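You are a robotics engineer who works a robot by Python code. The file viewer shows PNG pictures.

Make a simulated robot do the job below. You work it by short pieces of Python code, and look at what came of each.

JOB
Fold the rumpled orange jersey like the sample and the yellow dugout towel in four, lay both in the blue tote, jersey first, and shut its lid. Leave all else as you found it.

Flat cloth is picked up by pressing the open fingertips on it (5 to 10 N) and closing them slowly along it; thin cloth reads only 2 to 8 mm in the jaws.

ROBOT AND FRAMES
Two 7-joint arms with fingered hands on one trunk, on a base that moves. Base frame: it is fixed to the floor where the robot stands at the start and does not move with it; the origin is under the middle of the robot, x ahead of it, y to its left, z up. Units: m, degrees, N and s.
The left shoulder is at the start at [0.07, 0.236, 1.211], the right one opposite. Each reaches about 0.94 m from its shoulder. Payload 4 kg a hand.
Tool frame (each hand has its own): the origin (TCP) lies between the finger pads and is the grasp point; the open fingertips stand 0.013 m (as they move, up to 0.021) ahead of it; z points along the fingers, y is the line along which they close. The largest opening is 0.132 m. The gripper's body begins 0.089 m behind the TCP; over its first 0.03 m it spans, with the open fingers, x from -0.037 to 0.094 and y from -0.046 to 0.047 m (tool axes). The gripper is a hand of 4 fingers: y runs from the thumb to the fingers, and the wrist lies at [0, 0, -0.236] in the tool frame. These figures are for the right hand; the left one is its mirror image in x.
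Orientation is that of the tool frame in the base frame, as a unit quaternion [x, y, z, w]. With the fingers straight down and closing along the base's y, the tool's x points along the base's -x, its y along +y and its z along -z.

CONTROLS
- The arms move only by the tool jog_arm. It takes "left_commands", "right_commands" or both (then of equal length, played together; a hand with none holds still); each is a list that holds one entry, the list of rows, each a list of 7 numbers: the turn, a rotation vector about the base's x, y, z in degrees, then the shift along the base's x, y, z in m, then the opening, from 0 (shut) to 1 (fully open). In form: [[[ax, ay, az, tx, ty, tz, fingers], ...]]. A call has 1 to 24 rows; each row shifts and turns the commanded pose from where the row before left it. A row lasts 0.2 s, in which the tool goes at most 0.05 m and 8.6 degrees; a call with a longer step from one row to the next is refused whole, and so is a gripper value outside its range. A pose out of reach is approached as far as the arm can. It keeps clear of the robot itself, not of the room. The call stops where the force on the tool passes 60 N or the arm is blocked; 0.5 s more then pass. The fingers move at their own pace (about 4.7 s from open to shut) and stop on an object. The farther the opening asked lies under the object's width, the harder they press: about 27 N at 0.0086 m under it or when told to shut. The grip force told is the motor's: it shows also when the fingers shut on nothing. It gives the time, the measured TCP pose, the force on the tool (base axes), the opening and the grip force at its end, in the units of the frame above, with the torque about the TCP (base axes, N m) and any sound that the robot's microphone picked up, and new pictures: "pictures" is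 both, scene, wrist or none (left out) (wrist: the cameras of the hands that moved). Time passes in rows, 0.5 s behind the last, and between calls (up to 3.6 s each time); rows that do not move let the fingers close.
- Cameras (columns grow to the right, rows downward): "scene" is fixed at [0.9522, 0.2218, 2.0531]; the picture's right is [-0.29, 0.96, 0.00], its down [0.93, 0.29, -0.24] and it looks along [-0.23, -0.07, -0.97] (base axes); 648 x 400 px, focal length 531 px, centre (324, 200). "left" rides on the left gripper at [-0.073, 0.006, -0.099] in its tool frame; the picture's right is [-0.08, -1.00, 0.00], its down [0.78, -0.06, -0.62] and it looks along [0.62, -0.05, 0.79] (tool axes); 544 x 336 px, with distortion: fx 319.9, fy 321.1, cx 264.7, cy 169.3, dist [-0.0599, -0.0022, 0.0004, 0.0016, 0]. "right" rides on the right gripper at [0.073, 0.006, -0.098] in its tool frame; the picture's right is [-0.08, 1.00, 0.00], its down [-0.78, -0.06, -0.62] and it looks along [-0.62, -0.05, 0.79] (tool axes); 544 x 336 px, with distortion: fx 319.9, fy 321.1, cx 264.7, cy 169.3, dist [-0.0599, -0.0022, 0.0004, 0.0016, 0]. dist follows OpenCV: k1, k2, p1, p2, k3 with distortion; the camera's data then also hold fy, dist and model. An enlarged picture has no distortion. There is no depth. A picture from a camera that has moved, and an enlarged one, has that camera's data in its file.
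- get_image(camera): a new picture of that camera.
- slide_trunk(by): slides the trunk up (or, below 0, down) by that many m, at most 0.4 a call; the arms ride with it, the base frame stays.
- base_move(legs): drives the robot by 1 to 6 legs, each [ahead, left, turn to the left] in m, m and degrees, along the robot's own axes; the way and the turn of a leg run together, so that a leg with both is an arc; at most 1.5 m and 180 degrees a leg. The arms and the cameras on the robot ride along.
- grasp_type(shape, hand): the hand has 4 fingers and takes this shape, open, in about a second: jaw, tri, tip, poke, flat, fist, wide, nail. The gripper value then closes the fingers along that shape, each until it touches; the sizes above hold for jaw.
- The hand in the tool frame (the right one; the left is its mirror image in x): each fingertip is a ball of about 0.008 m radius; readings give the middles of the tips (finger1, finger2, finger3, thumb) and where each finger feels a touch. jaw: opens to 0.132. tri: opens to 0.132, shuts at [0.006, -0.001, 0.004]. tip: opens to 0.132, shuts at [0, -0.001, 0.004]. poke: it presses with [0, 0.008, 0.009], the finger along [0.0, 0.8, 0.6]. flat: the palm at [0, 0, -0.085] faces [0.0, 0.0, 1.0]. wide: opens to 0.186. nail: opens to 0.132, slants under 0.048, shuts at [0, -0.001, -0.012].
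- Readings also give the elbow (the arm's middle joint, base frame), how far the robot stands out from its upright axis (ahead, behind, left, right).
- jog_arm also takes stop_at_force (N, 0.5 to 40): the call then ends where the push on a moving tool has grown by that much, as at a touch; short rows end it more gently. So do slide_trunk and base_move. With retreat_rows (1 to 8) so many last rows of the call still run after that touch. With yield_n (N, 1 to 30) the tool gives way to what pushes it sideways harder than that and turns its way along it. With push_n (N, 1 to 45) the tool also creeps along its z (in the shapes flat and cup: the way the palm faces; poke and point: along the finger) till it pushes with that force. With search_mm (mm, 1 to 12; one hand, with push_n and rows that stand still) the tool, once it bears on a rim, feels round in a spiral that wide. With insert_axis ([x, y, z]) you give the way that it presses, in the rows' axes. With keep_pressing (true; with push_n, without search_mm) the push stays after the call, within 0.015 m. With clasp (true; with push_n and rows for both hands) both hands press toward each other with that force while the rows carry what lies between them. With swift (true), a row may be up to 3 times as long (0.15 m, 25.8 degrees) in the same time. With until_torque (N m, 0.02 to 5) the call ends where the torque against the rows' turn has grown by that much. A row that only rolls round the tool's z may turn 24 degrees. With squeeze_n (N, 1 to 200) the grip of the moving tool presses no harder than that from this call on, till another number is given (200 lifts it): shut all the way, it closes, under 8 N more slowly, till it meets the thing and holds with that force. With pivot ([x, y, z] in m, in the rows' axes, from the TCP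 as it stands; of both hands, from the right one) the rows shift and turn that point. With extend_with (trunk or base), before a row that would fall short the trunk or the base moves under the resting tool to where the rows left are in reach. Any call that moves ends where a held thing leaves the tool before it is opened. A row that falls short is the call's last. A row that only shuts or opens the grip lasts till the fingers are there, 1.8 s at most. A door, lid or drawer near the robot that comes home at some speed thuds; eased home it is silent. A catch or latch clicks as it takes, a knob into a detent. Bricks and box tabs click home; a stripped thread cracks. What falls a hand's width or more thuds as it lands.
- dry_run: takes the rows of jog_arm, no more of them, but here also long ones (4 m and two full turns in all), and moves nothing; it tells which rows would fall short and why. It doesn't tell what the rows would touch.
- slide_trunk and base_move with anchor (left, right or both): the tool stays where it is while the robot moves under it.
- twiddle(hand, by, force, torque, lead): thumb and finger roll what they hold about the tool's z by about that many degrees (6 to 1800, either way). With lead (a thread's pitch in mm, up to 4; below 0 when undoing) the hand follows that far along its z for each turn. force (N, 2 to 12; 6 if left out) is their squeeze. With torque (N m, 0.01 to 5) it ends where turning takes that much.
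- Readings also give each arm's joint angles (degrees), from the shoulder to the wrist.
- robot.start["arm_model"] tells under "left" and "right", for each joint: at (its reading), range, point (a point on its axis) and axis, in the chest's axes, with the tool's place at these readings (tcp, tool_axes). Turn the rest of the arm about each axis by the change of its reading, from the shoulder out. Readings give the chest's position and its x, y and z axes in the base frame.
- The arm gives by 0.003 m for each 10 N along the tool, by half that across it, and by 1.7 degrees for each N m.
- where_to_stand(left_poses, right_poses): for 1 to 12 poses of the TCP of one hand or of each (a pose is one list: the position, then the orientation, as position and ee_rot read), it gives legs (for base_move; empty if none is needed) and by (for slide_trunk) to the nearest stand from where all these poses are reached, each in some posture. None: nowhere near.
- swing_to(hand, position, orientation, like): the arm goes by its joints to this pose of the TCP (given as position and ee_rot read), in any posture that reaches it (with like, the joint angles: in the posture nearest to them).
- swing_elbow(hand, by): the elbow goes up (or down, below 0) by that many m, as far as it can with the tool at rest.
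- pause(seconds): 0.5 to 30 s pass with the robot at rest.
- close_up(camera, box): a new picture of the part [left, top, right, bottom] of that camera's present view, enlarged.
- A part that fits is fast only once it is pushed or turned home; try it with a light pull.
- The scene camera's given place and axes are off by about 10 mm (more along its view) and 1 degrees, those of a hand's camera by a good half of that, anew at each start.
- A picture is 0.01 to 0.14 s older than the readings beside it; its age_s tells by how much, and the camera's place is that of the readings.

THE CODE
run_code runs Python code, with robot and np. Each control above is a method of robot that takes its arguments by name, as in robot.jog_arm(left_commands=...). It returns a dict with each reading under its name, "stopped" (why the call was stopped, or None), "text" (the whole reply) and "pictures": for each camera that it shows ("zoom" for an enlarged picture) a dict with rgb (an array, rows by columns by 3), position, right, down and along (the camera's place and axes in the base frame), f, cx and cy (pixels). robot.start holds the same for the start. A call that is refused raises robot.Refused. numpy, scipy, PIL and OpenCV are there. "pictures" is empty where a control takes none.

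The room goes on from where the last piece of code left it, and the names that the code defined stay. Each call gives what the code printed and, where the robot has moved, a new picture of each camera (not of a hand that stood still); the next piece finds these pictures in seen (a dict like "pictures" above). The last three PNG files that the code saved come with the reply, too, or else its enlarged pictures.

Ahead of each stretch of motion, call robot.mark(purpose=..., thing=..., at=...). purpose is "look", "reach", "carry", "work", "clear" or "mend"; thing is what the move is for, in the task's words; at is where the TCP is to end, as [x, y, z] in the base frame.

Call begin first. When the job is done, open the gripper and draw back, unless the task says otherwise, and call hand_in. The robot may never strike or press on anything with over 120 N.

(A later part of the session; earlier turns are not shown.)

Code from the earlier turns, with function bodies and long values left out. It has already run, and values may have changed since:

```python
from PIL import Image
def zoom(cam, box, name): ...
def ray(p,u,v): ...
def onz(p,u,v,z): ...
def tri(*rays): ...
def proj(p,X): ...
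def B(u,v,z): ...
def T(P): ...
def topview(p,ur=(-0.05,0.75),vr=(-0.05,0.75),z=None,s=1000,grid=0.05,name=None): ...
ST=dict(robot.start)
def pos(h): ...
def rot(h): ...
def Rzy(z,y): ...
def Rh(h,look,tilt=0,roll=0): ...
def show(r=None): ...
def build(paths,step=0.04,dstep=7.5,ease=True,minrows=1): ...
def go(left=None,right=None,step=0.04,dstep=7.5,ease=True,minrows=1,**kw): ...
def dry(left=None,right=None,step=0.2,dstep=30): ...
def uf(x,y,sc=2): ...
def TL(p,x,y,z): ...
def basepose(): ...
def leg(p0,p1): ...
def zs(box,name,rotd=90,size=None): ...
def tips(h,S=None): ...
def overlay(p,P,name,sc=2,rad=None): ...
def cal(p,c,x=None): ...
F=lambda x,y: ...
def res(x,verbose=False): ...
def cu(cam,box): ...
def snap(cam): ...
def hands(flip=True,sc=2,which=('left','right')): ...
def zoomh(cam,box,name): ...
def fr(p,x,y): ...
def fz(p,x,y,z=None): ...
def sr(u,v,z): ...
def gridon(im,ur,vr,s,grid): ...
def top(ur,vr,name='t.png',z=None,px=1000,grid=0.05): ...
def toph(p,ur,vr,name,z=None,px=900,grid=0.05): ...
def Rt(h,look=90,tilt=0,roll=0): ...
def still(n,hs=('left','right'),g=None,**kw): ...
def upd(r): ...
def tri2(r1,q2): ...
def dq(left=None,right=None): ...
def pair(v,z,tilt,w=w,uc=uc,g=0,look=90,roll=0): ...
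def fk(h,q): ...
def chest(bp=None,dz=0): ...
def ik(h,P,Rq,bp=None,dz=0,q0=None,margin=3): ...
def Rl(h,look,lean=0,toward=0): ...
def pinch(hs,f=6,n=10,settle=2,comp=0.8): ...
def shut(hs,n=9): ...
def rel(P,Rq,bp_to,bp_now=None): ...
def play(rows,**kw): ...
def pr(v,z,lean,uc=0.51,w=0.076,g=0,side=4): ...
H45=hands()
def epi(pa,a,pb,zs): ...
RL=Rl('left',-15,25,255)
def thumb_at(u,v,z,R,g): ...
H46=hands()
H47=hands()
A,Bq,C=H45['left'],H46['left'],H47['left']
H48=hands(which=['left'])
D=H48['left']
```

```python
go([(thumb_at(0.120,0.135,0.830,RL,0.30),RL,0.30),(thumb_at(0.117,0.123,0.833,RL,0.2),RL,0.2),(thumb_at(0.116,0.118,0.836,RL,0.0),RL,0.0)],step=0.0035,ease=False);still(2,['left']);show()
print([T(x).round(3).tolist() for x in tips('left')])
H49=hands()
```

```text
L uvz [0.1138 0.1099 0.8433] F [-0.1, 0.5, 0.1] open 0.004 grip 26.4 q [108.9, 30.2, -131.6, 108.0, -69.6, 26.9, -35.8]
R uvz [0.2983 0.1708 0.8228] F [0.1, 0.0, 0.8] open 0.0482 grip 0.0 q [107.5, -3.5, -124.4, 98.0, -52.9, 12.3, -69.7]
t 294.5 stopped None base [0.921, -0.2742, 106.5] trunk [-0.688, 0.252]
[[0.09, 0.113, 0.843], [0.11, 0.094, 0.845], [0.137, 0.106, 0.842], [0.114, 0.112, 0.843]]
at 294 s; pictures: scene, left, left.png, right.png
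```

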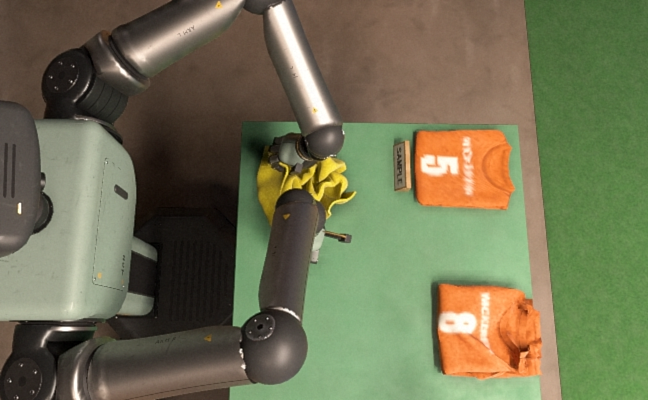

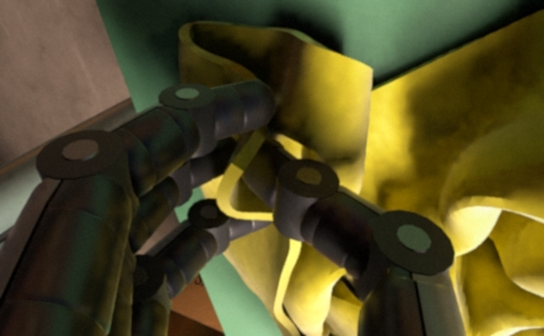

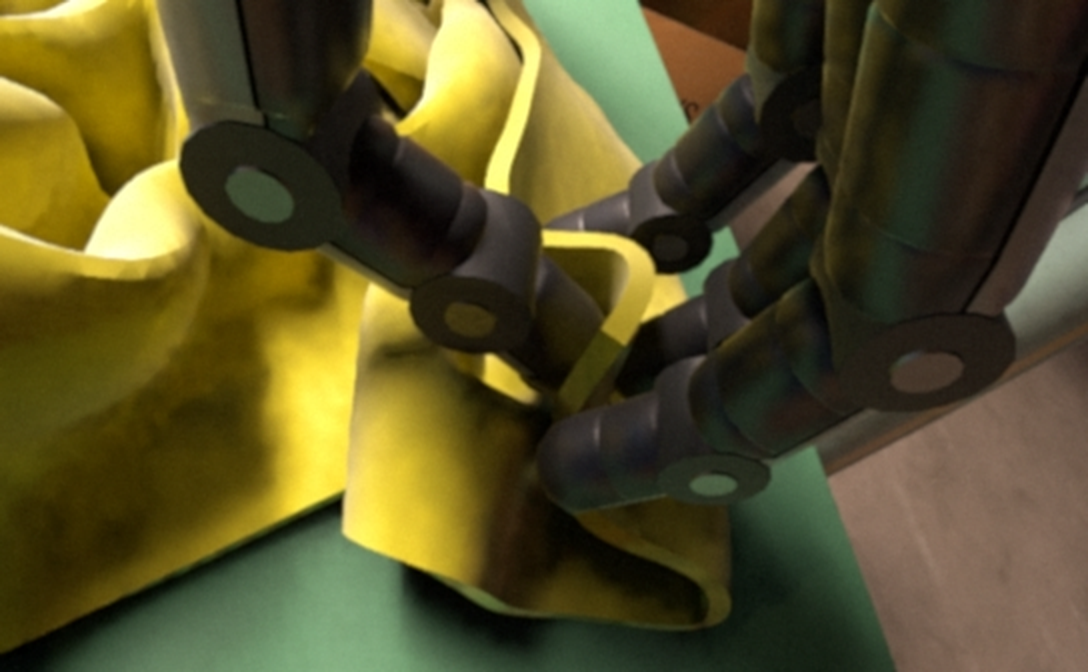

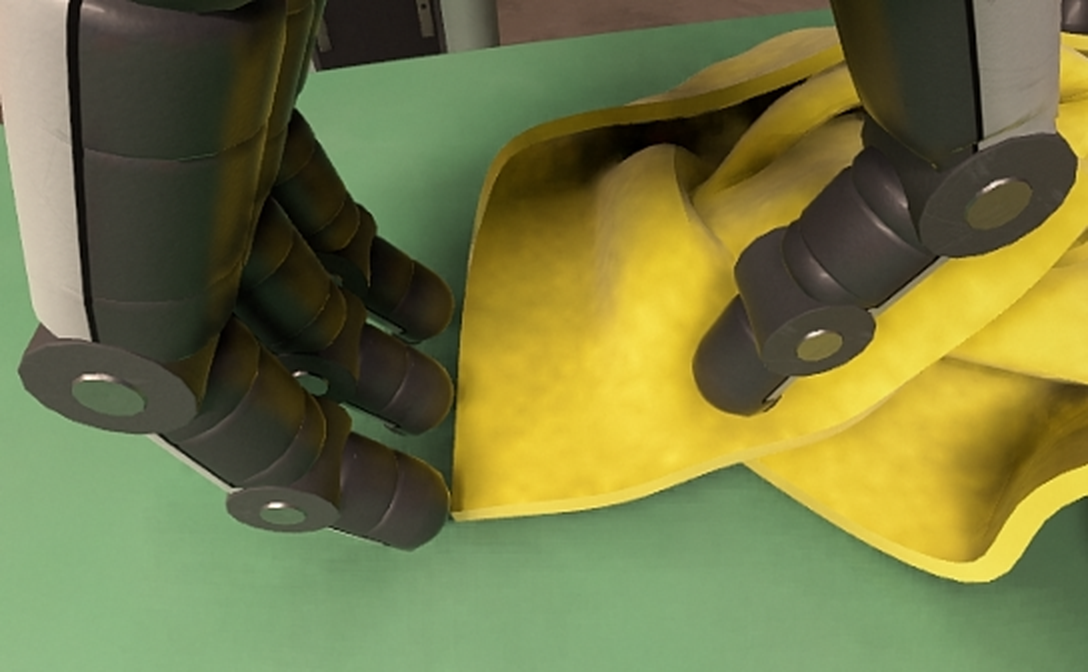

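```python
robot.mark(purpose='reach',thing='yellow dugout towel',at=list(map(float,B(0.292,0.171,0.818))))
pinch(['right'],f=6,n=10,settle=3,comp=-0.3)
H50=hands(which=['right'])
```

```text
L uvz [0.1138 0.1098 0.8433] F [-0.2, 0.5, 0.0] open 0.0006 grip 26.6 q [108.9, 30.2, -131.6, 107.9, -69.6, 26.9, -35.9]
R uvz [0.2918 0.1714 0.8175] F [1.1, 0.0, 6.1] open 0.0098 grip 27.1 q [106.6, -4.8, -124.6, 96.3, -53.0, 12.4, -69.9]
t 300.0 stopped None base [0.921, -0.2742, 106.5] trunk [-0.688, 0.252]
right [[0.0226, 0.0059, 0.0017], [-0.0004, 0.016, 0.0049], [-0.0228, 0.0095, 0.0035], [-0.0002, -0.0048, -0.0009]] None
at 300 s; pictures: scene, right, left, right.png
```

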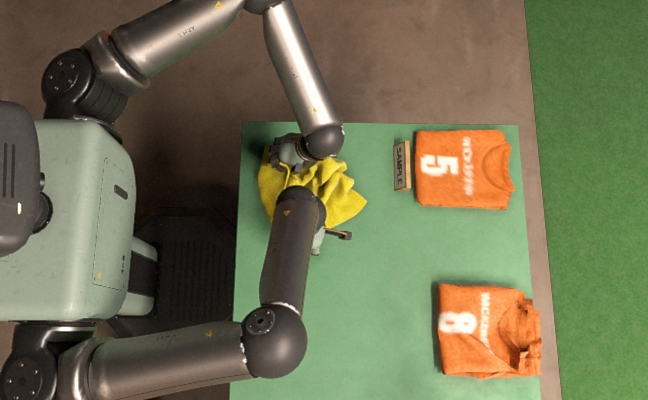

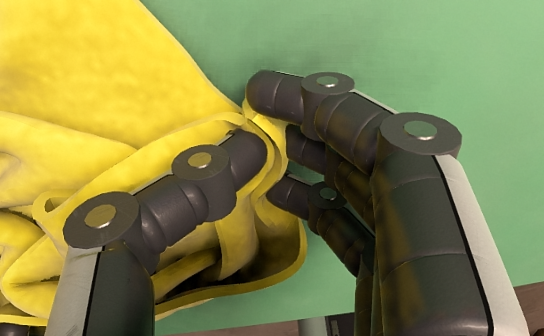

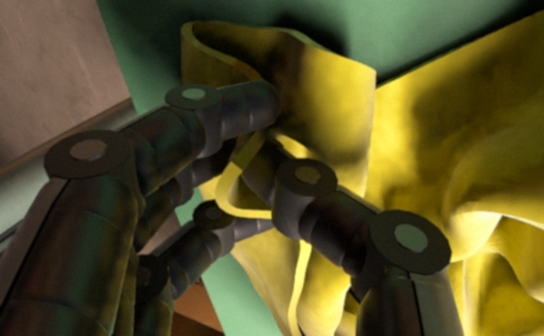

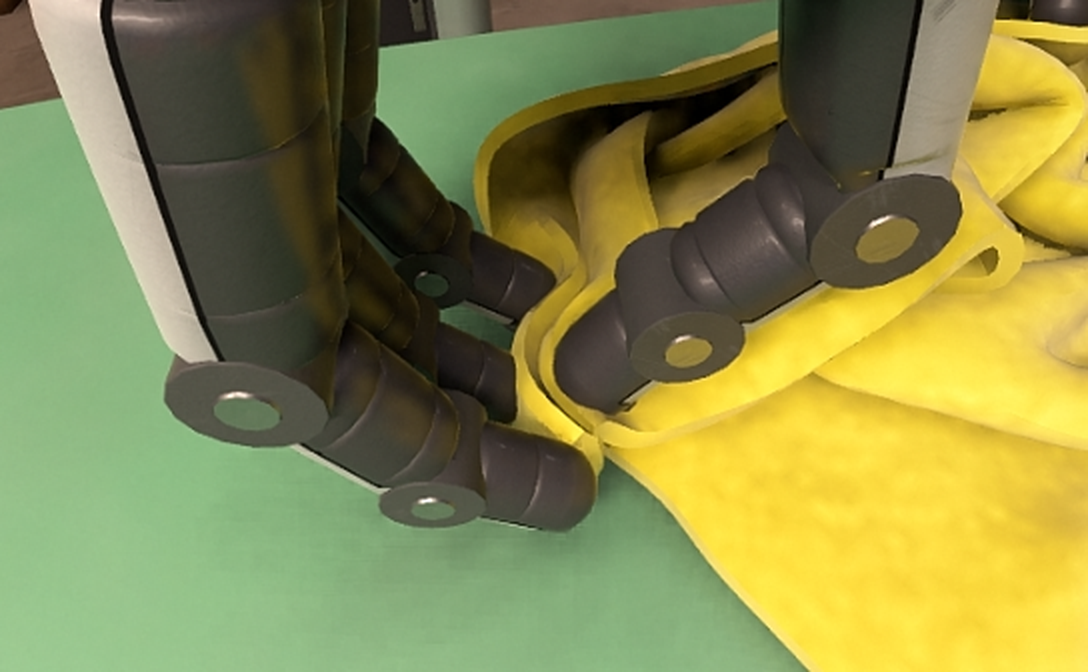

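```python
Lp=[(B(0.118,0.112,0.90),Rl('left',-12,15,255),0),(B(0.16,0.13,1.03),Rl('left',0,5,0),0)]
Rp=[(B(0.305,0.168,0.885),Rt('right',245),0),(B(0.385,0.14,1.03),Rl('right',190,5,180),0)]
print(dq(Lp,Rp))
robot.mark(purpose='work',thing='yellow dugout towel',at=list(map(float,Rp[-1][0])))
go(Lp,Rp,step=0.025);show()
H51=hands()
top((0,0.66),(-0.05,0.75),'top.png')
```

```text
every row is in reach
L uvz [0.1602 0.1302 1.0303] F [0.0, 0.2, 0.0] open 0.0002 grip 27.1 q [133.3, 45.8, -115.6, 129.1, -71.4, 27.9, -7.9]
R uvz [0.3847 0.1409 1.0281] F [0.2, 0.4, -0.1] open 0.0048 grip 26.8 q [122.5, 23.9, -102.3, 119.2, -70.8, 25.3, -2.0]
t 302.9 stopped None base [0.921, -0.2742, 106.5] trunk [-0.688, 0.252]
at 303 s; pictures: scene, right, left, left.png, right.png, top.png
```

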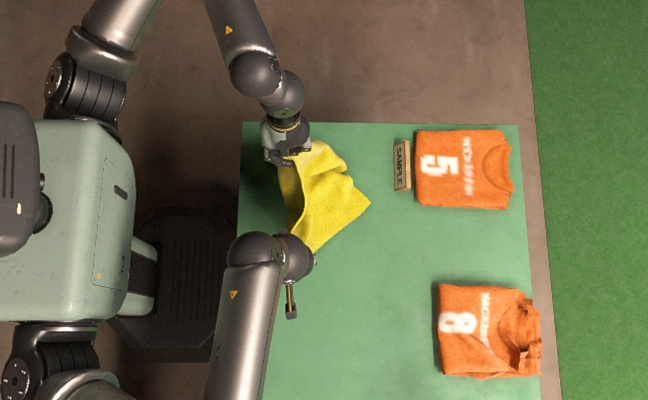

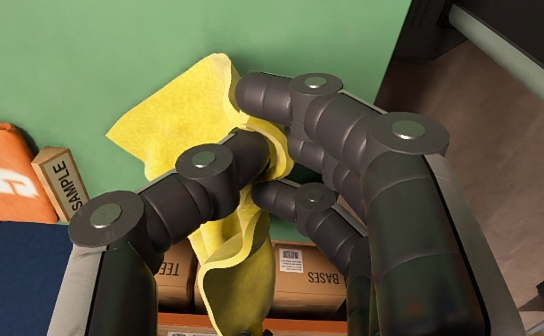

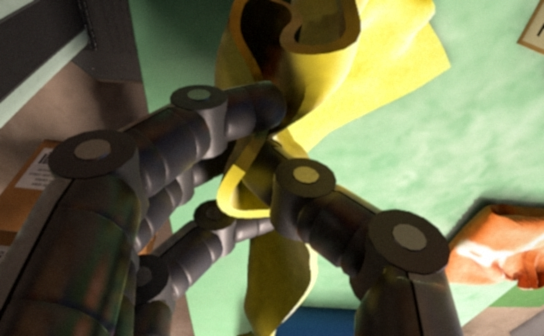

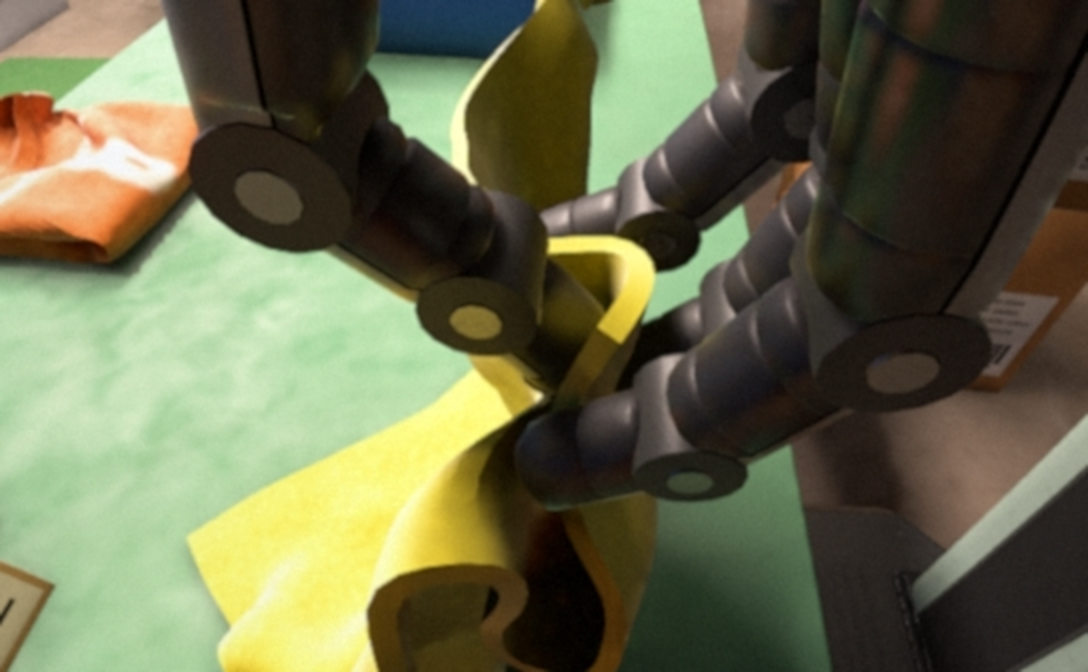

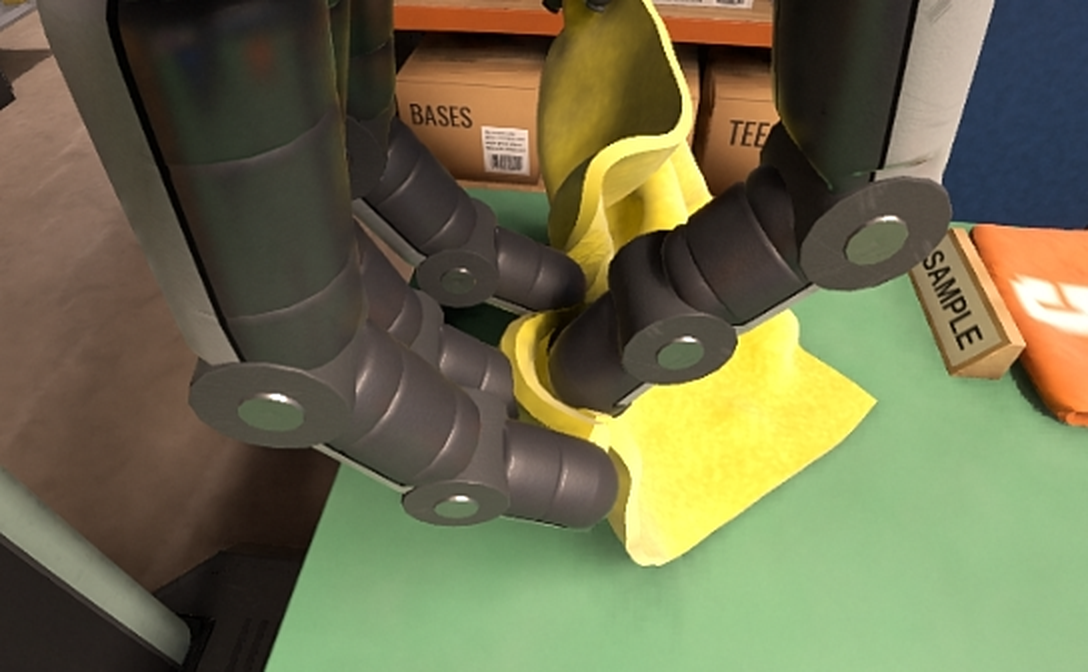

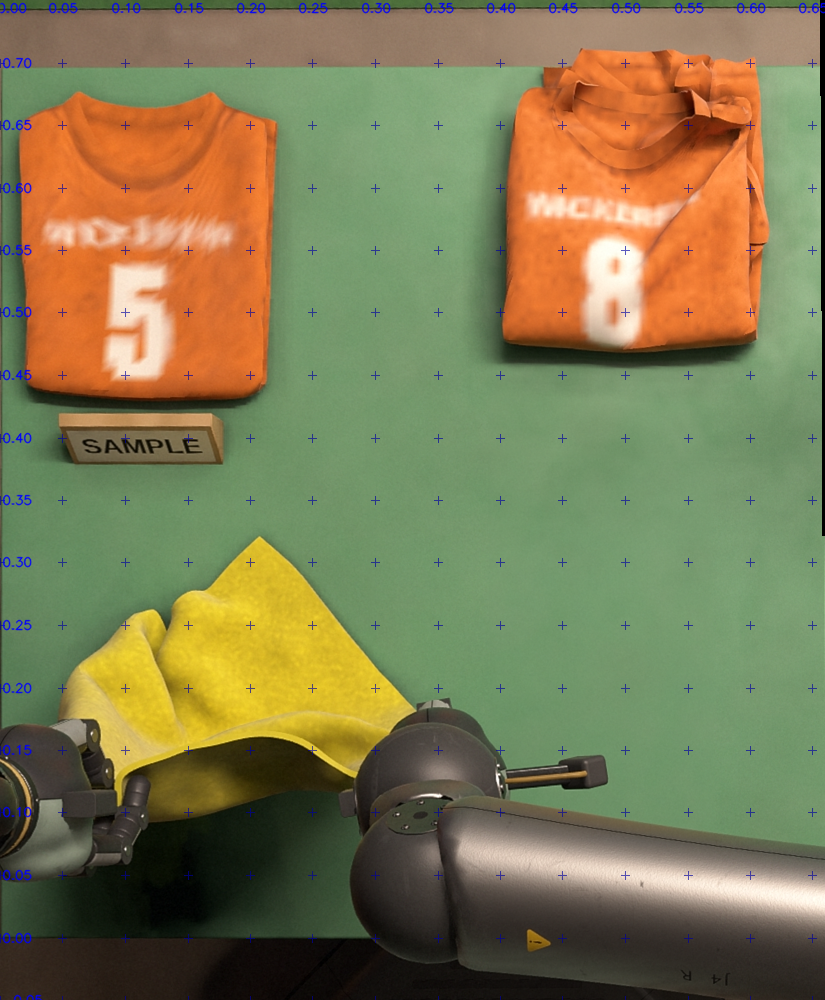

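```python
def tw(v,z,lean=0,side=5,w=0.13,uc=0.38,g=0): return pr(v,z,lean,uc=uc,w=w,g=g,side=side)
ws=[tw(0.13,1.18,0,15,0.12,0.32),tw(0.12,1.34,0,28,0.128,0.375)]
Lp=[a for a,b in ws];Rp=[b for a,b in ws]
s=dq(Lp,Rp);print(s)
if 'every' in s:
    robot.mark(purpose='work',thing='yellow dugout towel',at=list(map(float,Rp[-1][0])))
    go(Lp,Rp,step=0.035);show()
    H52=hands()
```

```text
every row is in reach
L uvz [0.2484 0.1204 1.3399] F [1.1, 0.2, -0.1] open 0.0 grip 26.8 q [156.2, 38.7, -105.9, 99.2, -74.1, 66.6, -11.9]
R uvz [0.5035 0.1191 1.3391] F [-1.0, 0.0, -0.2] open 0.004 grip 26.6 q [165.7, 41.9, -120.2, 99.6, -75.1, 71.9, -21.5]
t 306.7 stopped None base [0.921, -0.2742, 106.5] trunk [-0.688, 0.252]
at 308 s; pictures: scene, right, left, left.png, right.png
```

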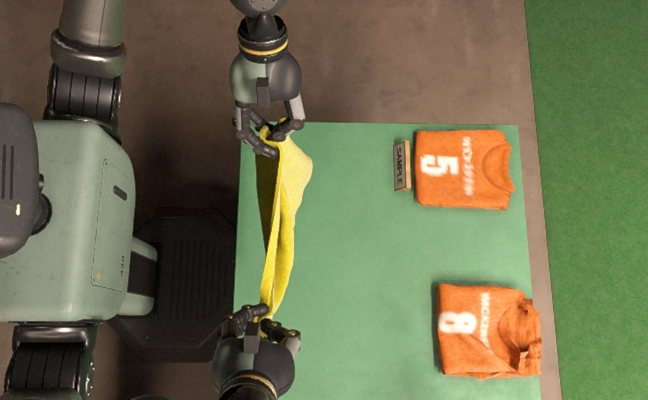

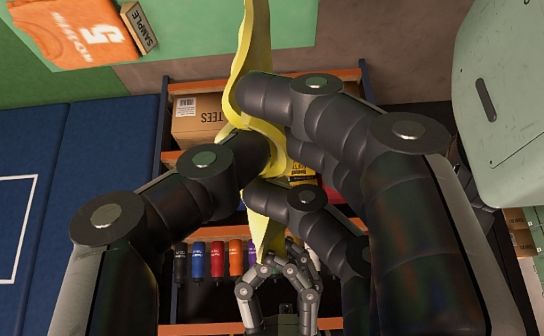

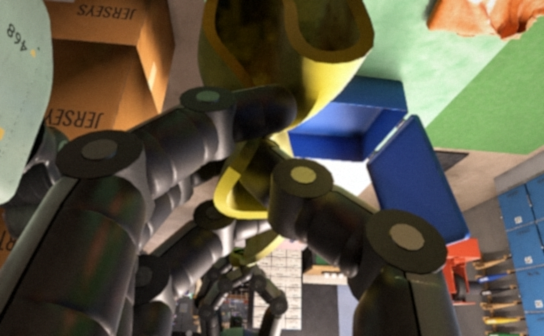

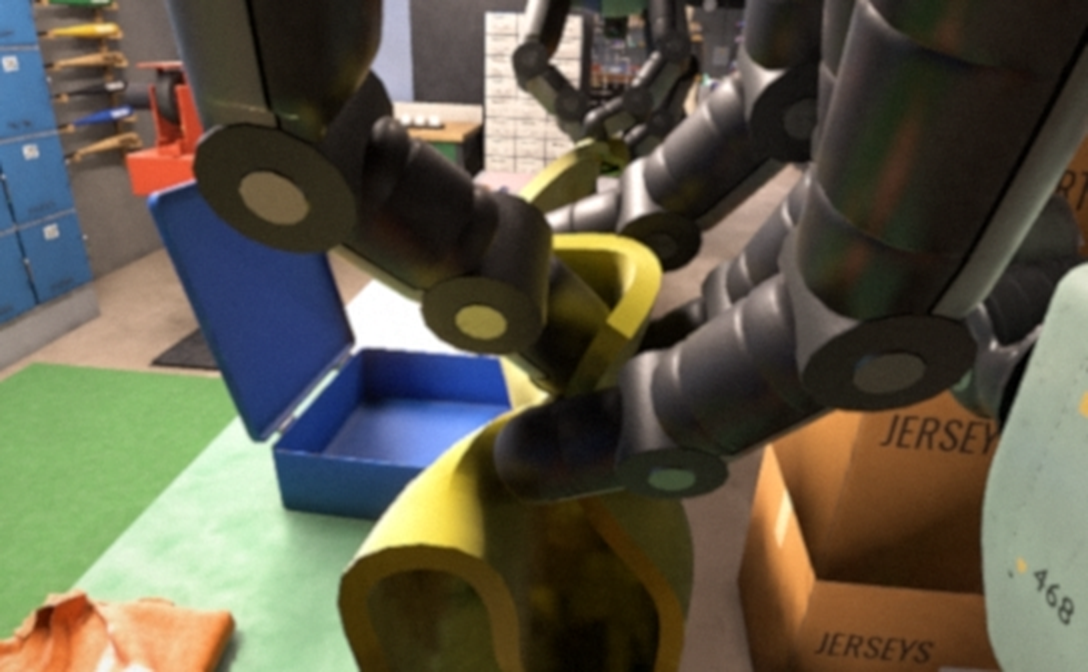

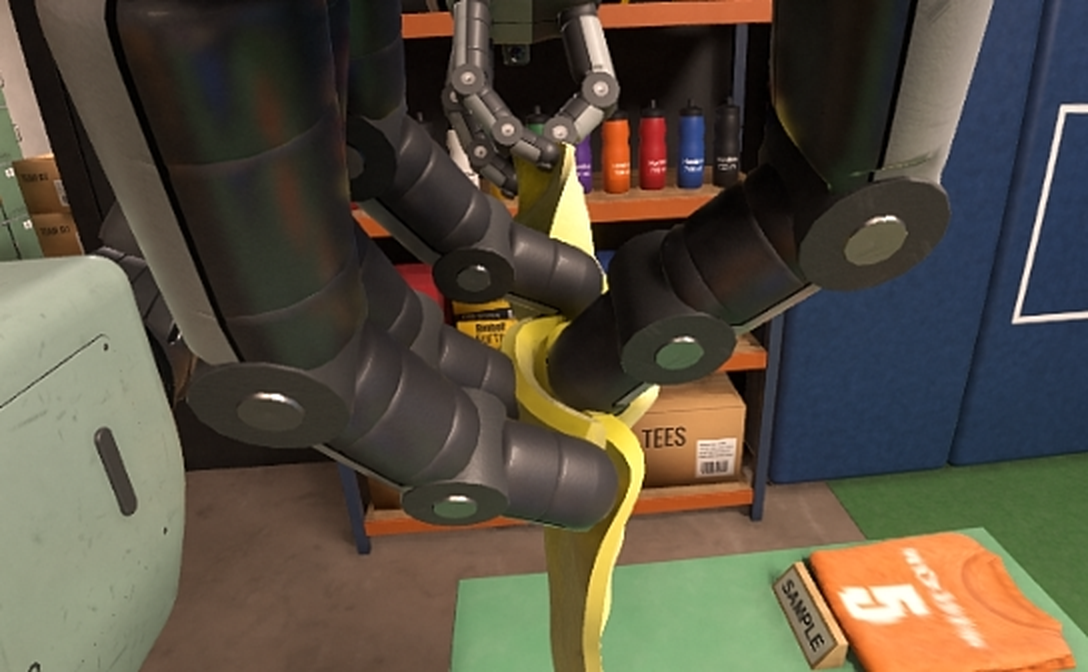

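```python
z2=zoomh('right',[380,60,720,300],'zr.png')
z1=zoomh('left',[300,300,800,672],'zl.png')
p=cu('scene',[190,90,370,340]);Image.fromarray(p['rgb']).resize((p['rgb'].shape[1]*2,p['rgb'].shape[0]*2),Image.LANCZOS).save('zs.png')
print(ST['left_fingertips'])
```

```text
[[-0.0222, -0.0033, -0.0003], [0.0006, 0.0149, 0.0068], [0.0221, -0.004, 0.0001], [0.0001, -0.0006, -0.0012]]
at 310 s; pictures: zr.png, zl.png, zs.png
```

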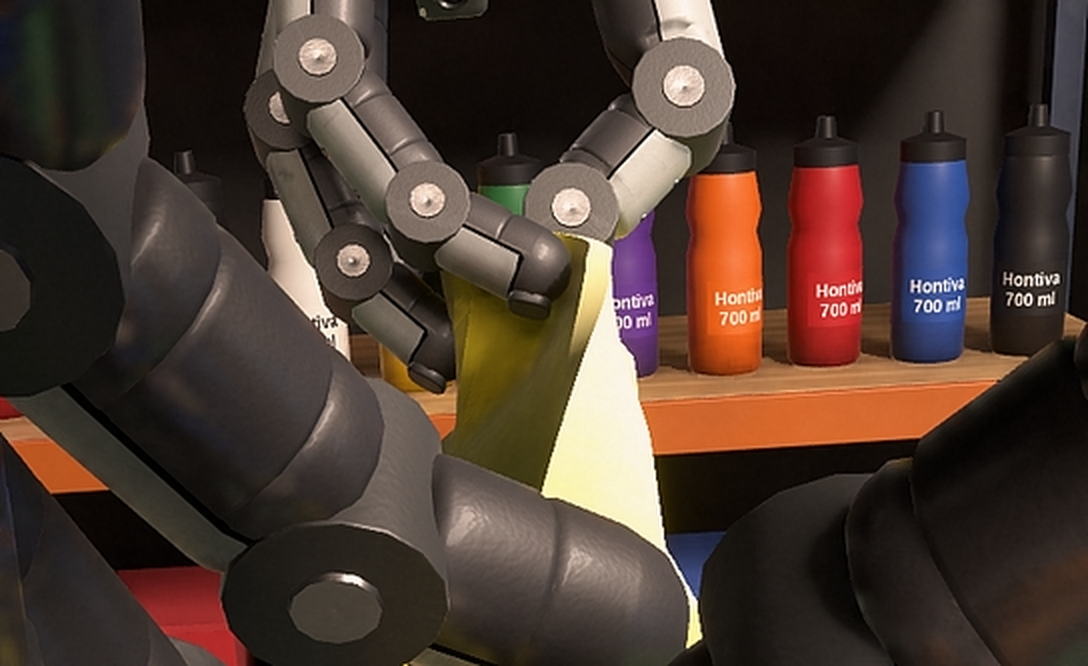

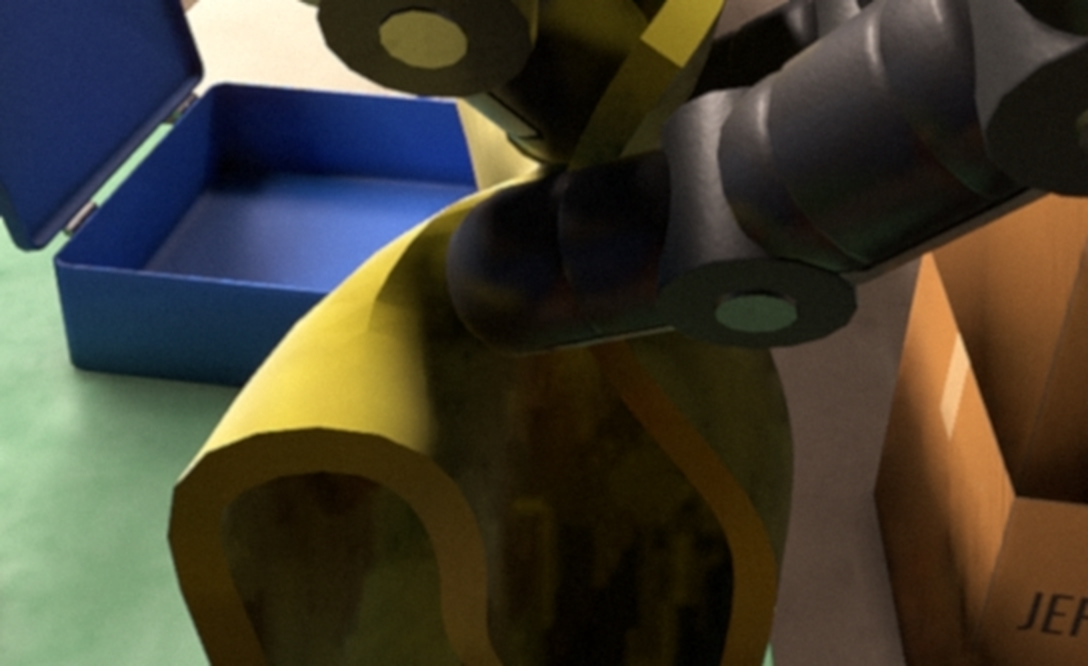

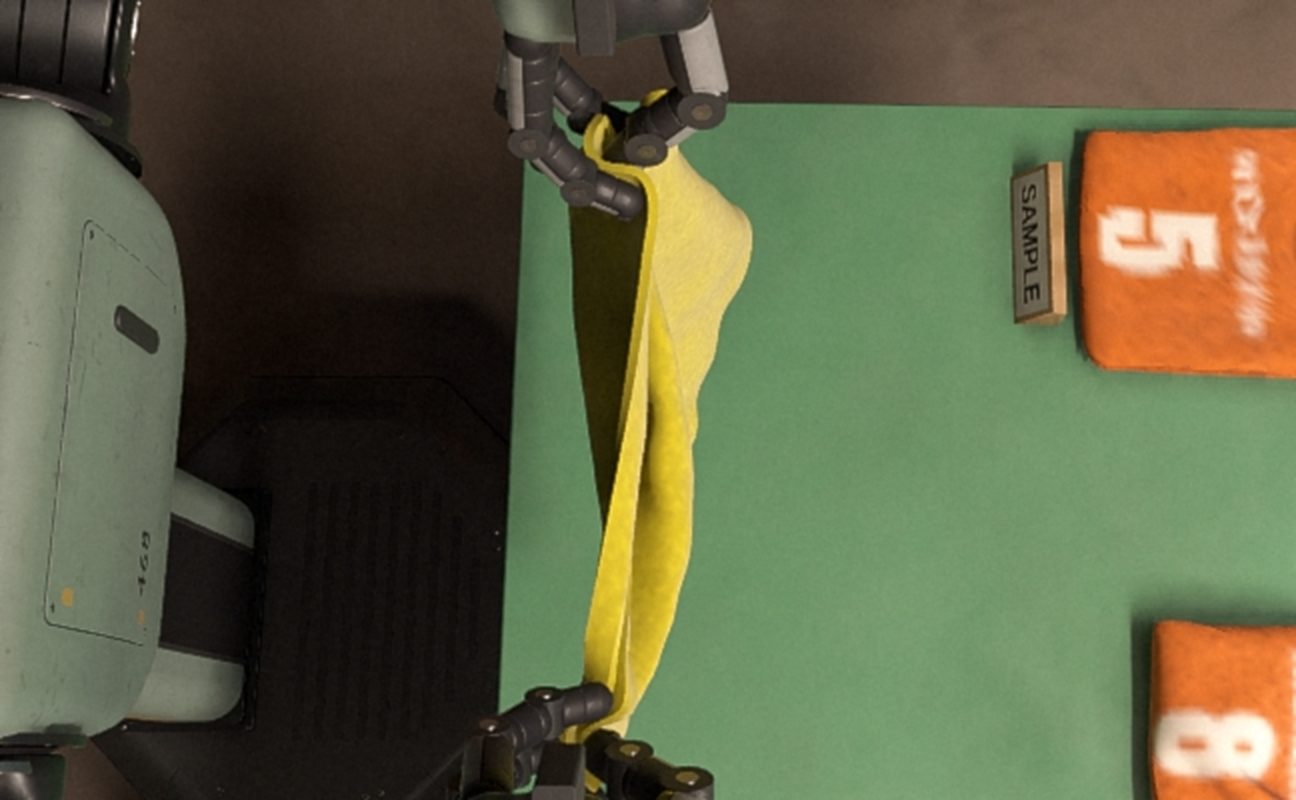

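```python
ws=[tw(0.07,1.25,0,22,0.126,0.375),tw(0.13,1.08,-8,12,0.124,0.375),tw(0.23,0.93,-22,5,0.122,0.375),tw(0.305,0.858,-35,3,0.122,0.375)]
Lp=[a for a,b in ws];Rp=[b for a,b in ws]
s=dq(Lp,Rp);print(s)
if 'every' in s:
    robot.mark(purpose='mend',thing='yellow dugout towel',at=list(map(float,Lp[-1][0])))
    go(Lp,Rp,step=0.035);show()
    H53=hands()
    top((0,0.66),(-0.05,0.75),'top.png')
```

```text
left hand would fall short: row 15, 16 (row 15: joint 3 at its end (1 is at the shoulder); short by 0.026 m and 3.0 degrees; the last pose is in reach | right hand would fall short: row 15, 16 (row 15: joint 3, 5 at its end (1 is at the shoulder); short by 0.024 m and 3.0 degrees; the last pose is in r
at 310 s; pictures: scene
```

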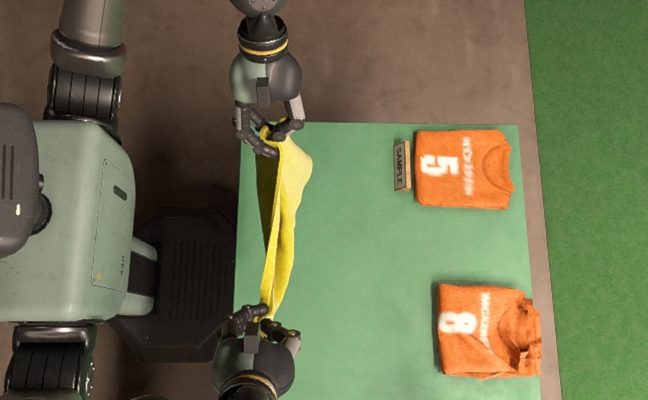

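```python
for ve,ln,sd in[(0.28,-30,3),(0.26,-35,3),(0.28,-30,12),(0.25,-30,3),(0.27,-25,3)]:
    ws=[tw(0.06,1.25,0,22,0.126,0.375),tw(0.11,1.08,-8,12,0.124,0.375),tw(ve-0.07,0.93,-20,max(5,sd),0.122,0.375),tw(ve,0.858,ln,sd,0.122,0.375)]
    print(ve,ln,sd,dq([a for a,b in ws],[b for a,b in ws]))
```

```text
0.28 -30 3 left hand would fall short: row 16 (row 16: joint 3 at its end (1 is at the shoulder); short by 0.009 m and 1.0 degrees; the last pose is in reach wit | right hand would fall short: row 16 (row 16: joint 3, 5 at its end (1 is at the shoulder); short by 0.006 m and 1.0 degrees; the last pose is in reach
0.26 -35 3 left hand would fall short: row 15 (row 15: joint 3 at its end (1 is at the shoulder); short by 0.013 m and 2.0 degrees; the last pose is in reach wit | right hand would fall short: row 15 (row 15: joint 3 at its end (1 is at the shoulder); short by 0.011 m and 2.0 degrees; the last pose is in reach wi
0.28 -30 12 every row is in reach
0.25 -30 3 every row is in reach
0.27 -25 3 every row is in reach
at 310 s; pictures: scene
```

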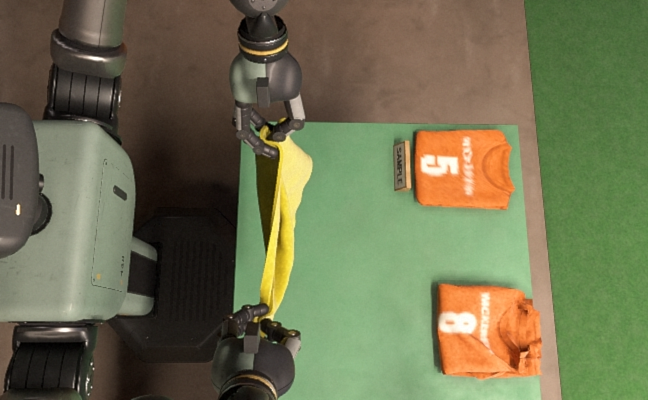

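```python
ve,ln,sd=0.27,-30,11
ws=[tw(0.06,1.25,0,22,0.126,0.375),tw(0.10,1.08,-8,14,0.124,0.375),tw(ve-0.08,0.93,-20,sd,0.122,0.375),tw(ve,0.865,ln,sd,0.122,0.375)]
Lp=[a for a,b in ws];Rp=[b for a,b in ws]
s=dq(Lp,Rp);print(s)
if 'every' in s:
    robot.mark(purpose='mend',thing='yellow dugout towel',at=list(map(float,Lp[-1][0])))
    go(Lp,Rp,step=0.035);show()
    H53=hands()
    top((0,0.66),(-0.05,0.75),'top.png')
```

```text
every row is in reach
L uvz [0.2523 0.2703 0.8645] F [-0.1, 0.0, -0.3] open 0.0 grip 27.2 q [102.5, 3.4, -140.6, 58.2, -59.0, 66.3, -32.1]
R uvz [0.4972 0.2705 0.865 ] F [-0.1, 0.0, 0.0] open 0.003 grip 26.1 q [102.4, 9.4, -140.1, 59.0, -66.1, 63.9, -42.5]
t 315.0 stopped None base [0.921, -0.2743, 106.5] trunk [-0.688, 0.252]
at 315 s; pictures: scene, right, left, left.png, right.png, top.png
```

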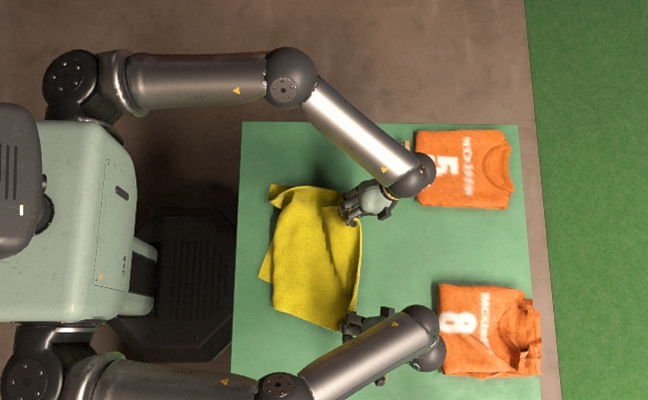

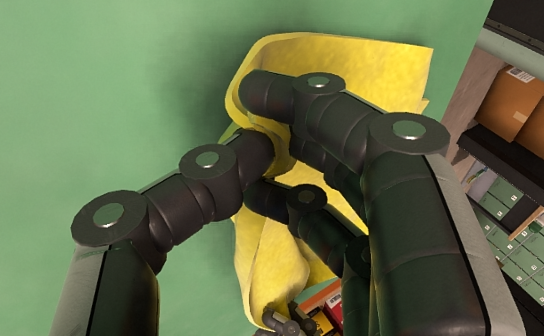

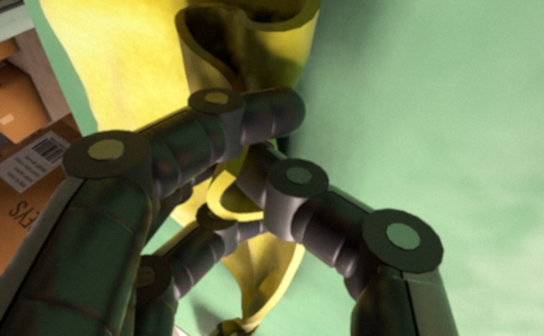

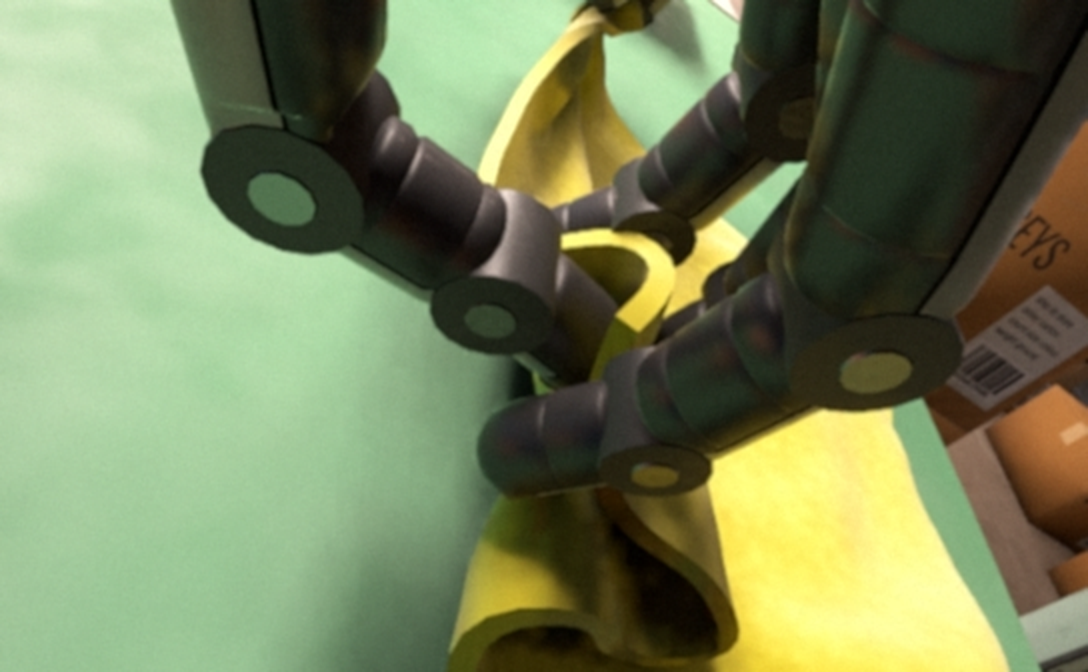

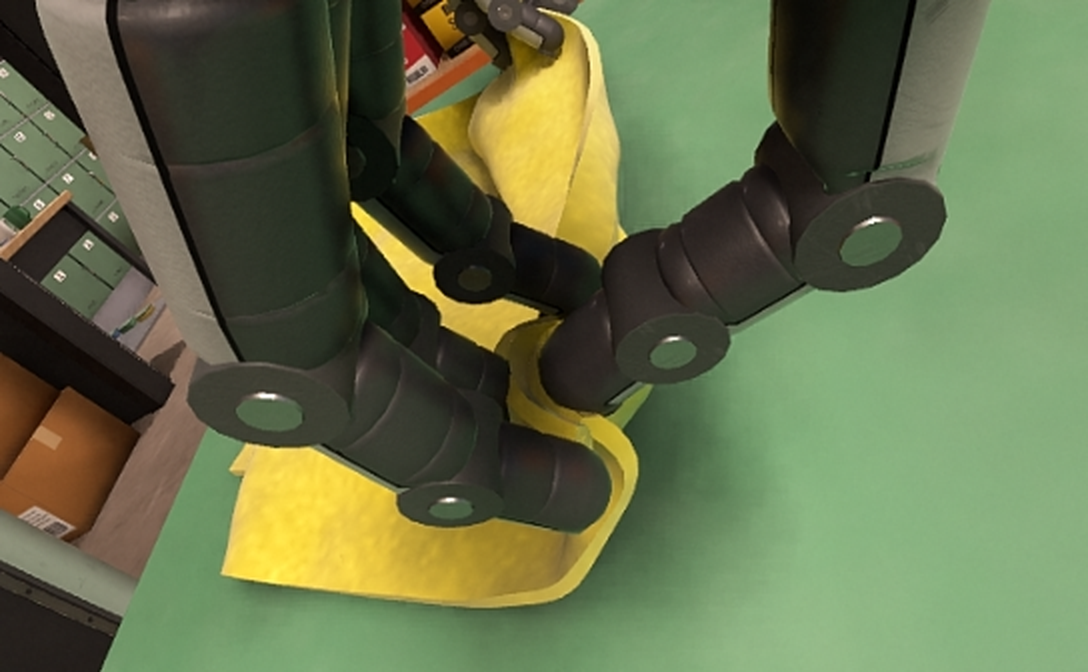

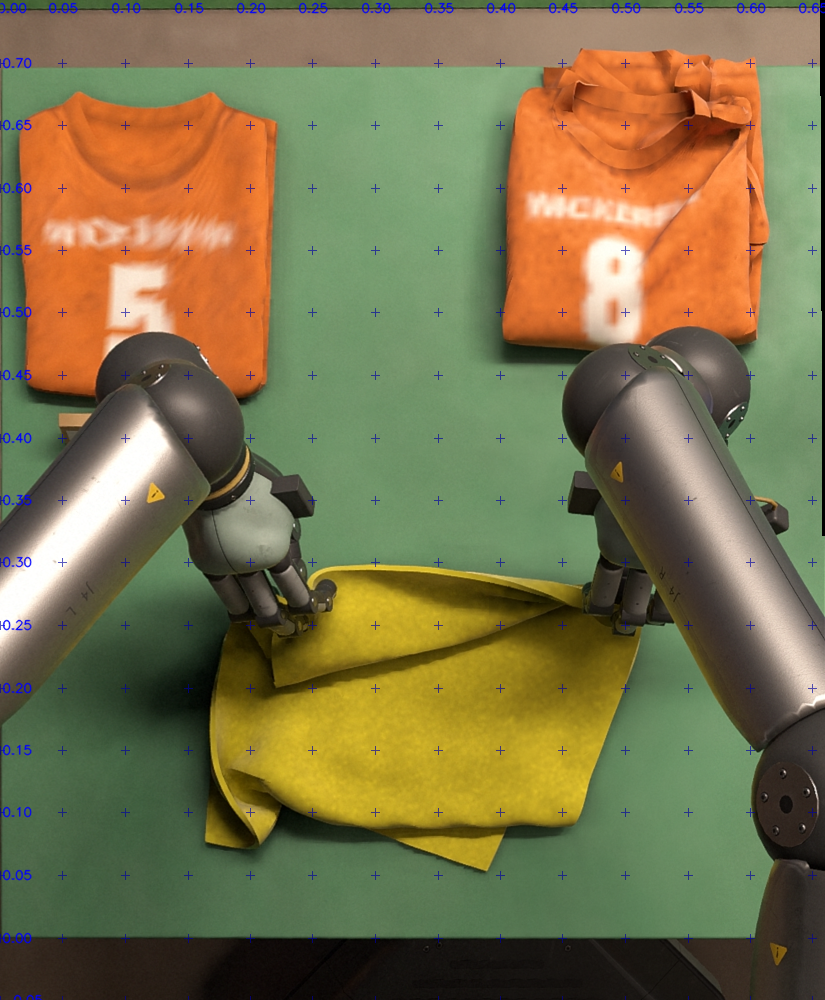

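```python
z1=zoomh('left',[330,330,830,672],'zl.png')
z2=zoomh('right',[380,0,720,220],'zr.png')
top((0.12,0.36),(0.14,0.34),'top.png',0.85,900,0.02)
```

```text
at 315 s; pictures: zl.png, zr.png, top.png
```

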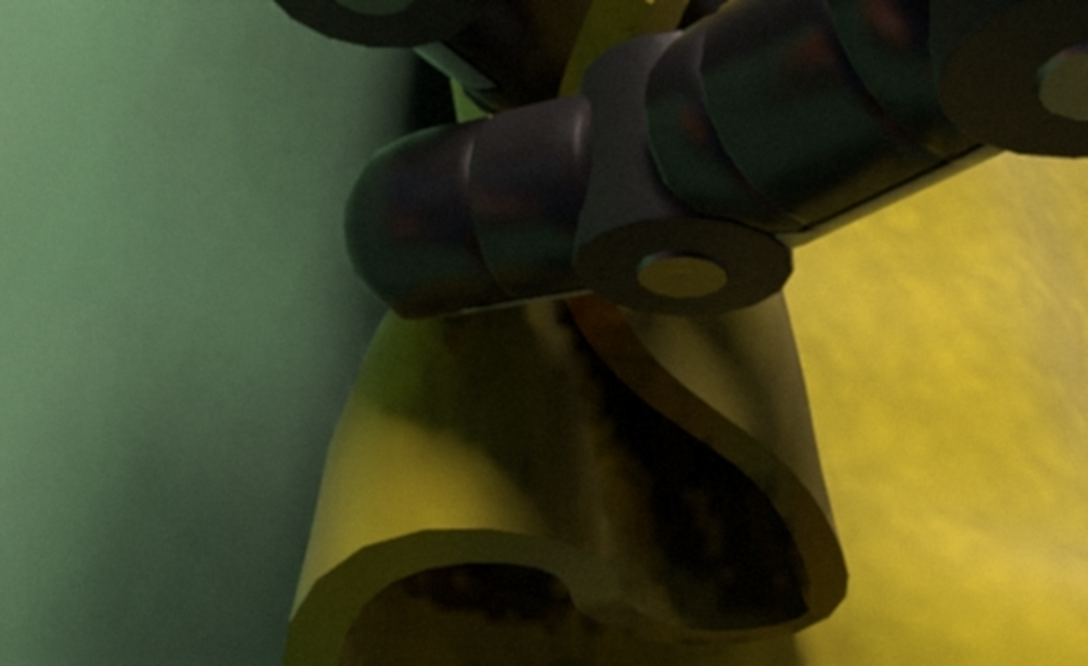

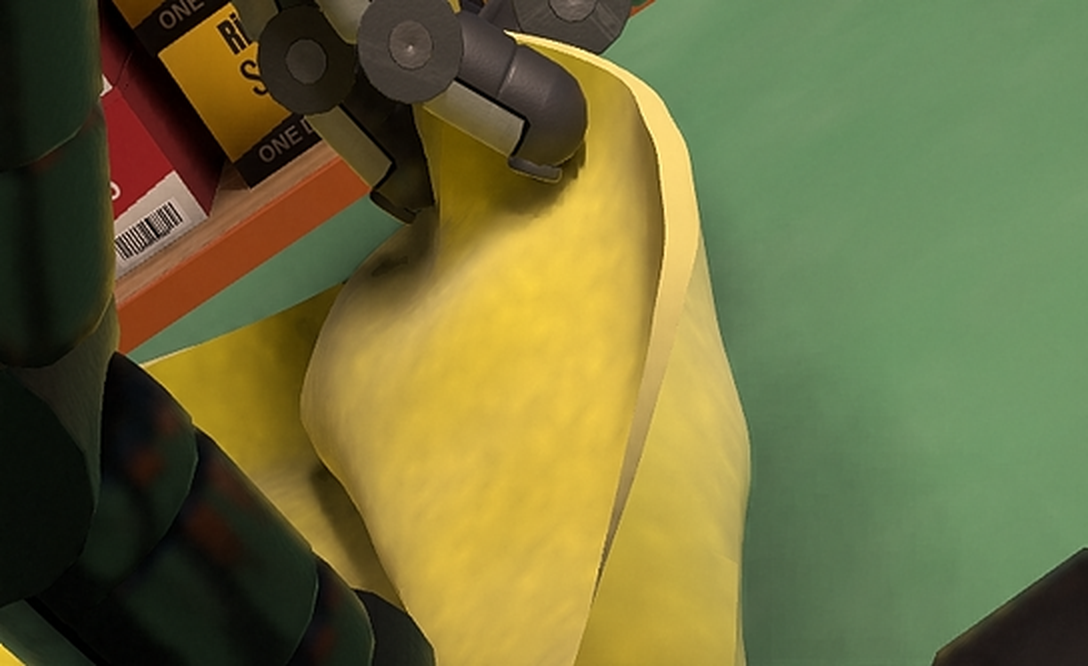

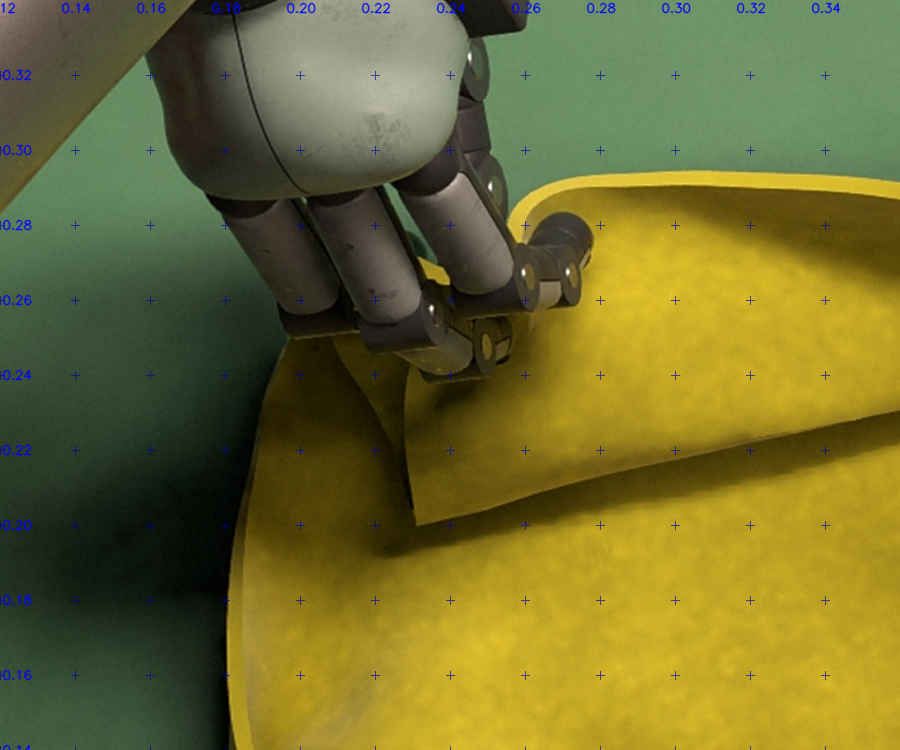

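```python
L0=tw(0.267,0.858,-30,11,0.118,0.375)[0]
go([(L0[0],L0[1],0.14)],minrows=4,ease=False);still(2,['left']);show()
H54=hands()
z2=zoomh('right',[380,0,720,220],'zr.png')
```

```text
L uvz [0.257  0.2665 0.858 ] F [-0.5, 0.2, 0.3] open 0.0176 grip 0.0 q [101.8, 3.6, -139.5, 58.9, -58.9, 64.8, -31.4]
R uvz [0.4973 0.2706 0.8651] F [0.1, 0.2, 0.1] open 0.003 grip 26.1 q [102.4, 9.5, -140.1, 59.0, -66.1, 63.9, -42.5]
t 316.8 stopped None base [0.921, -0.2742, 106.5] trunk [-0.688, 0.252]
at 317 s; pictures: scene, left, left.png, right.png, zr.png
```

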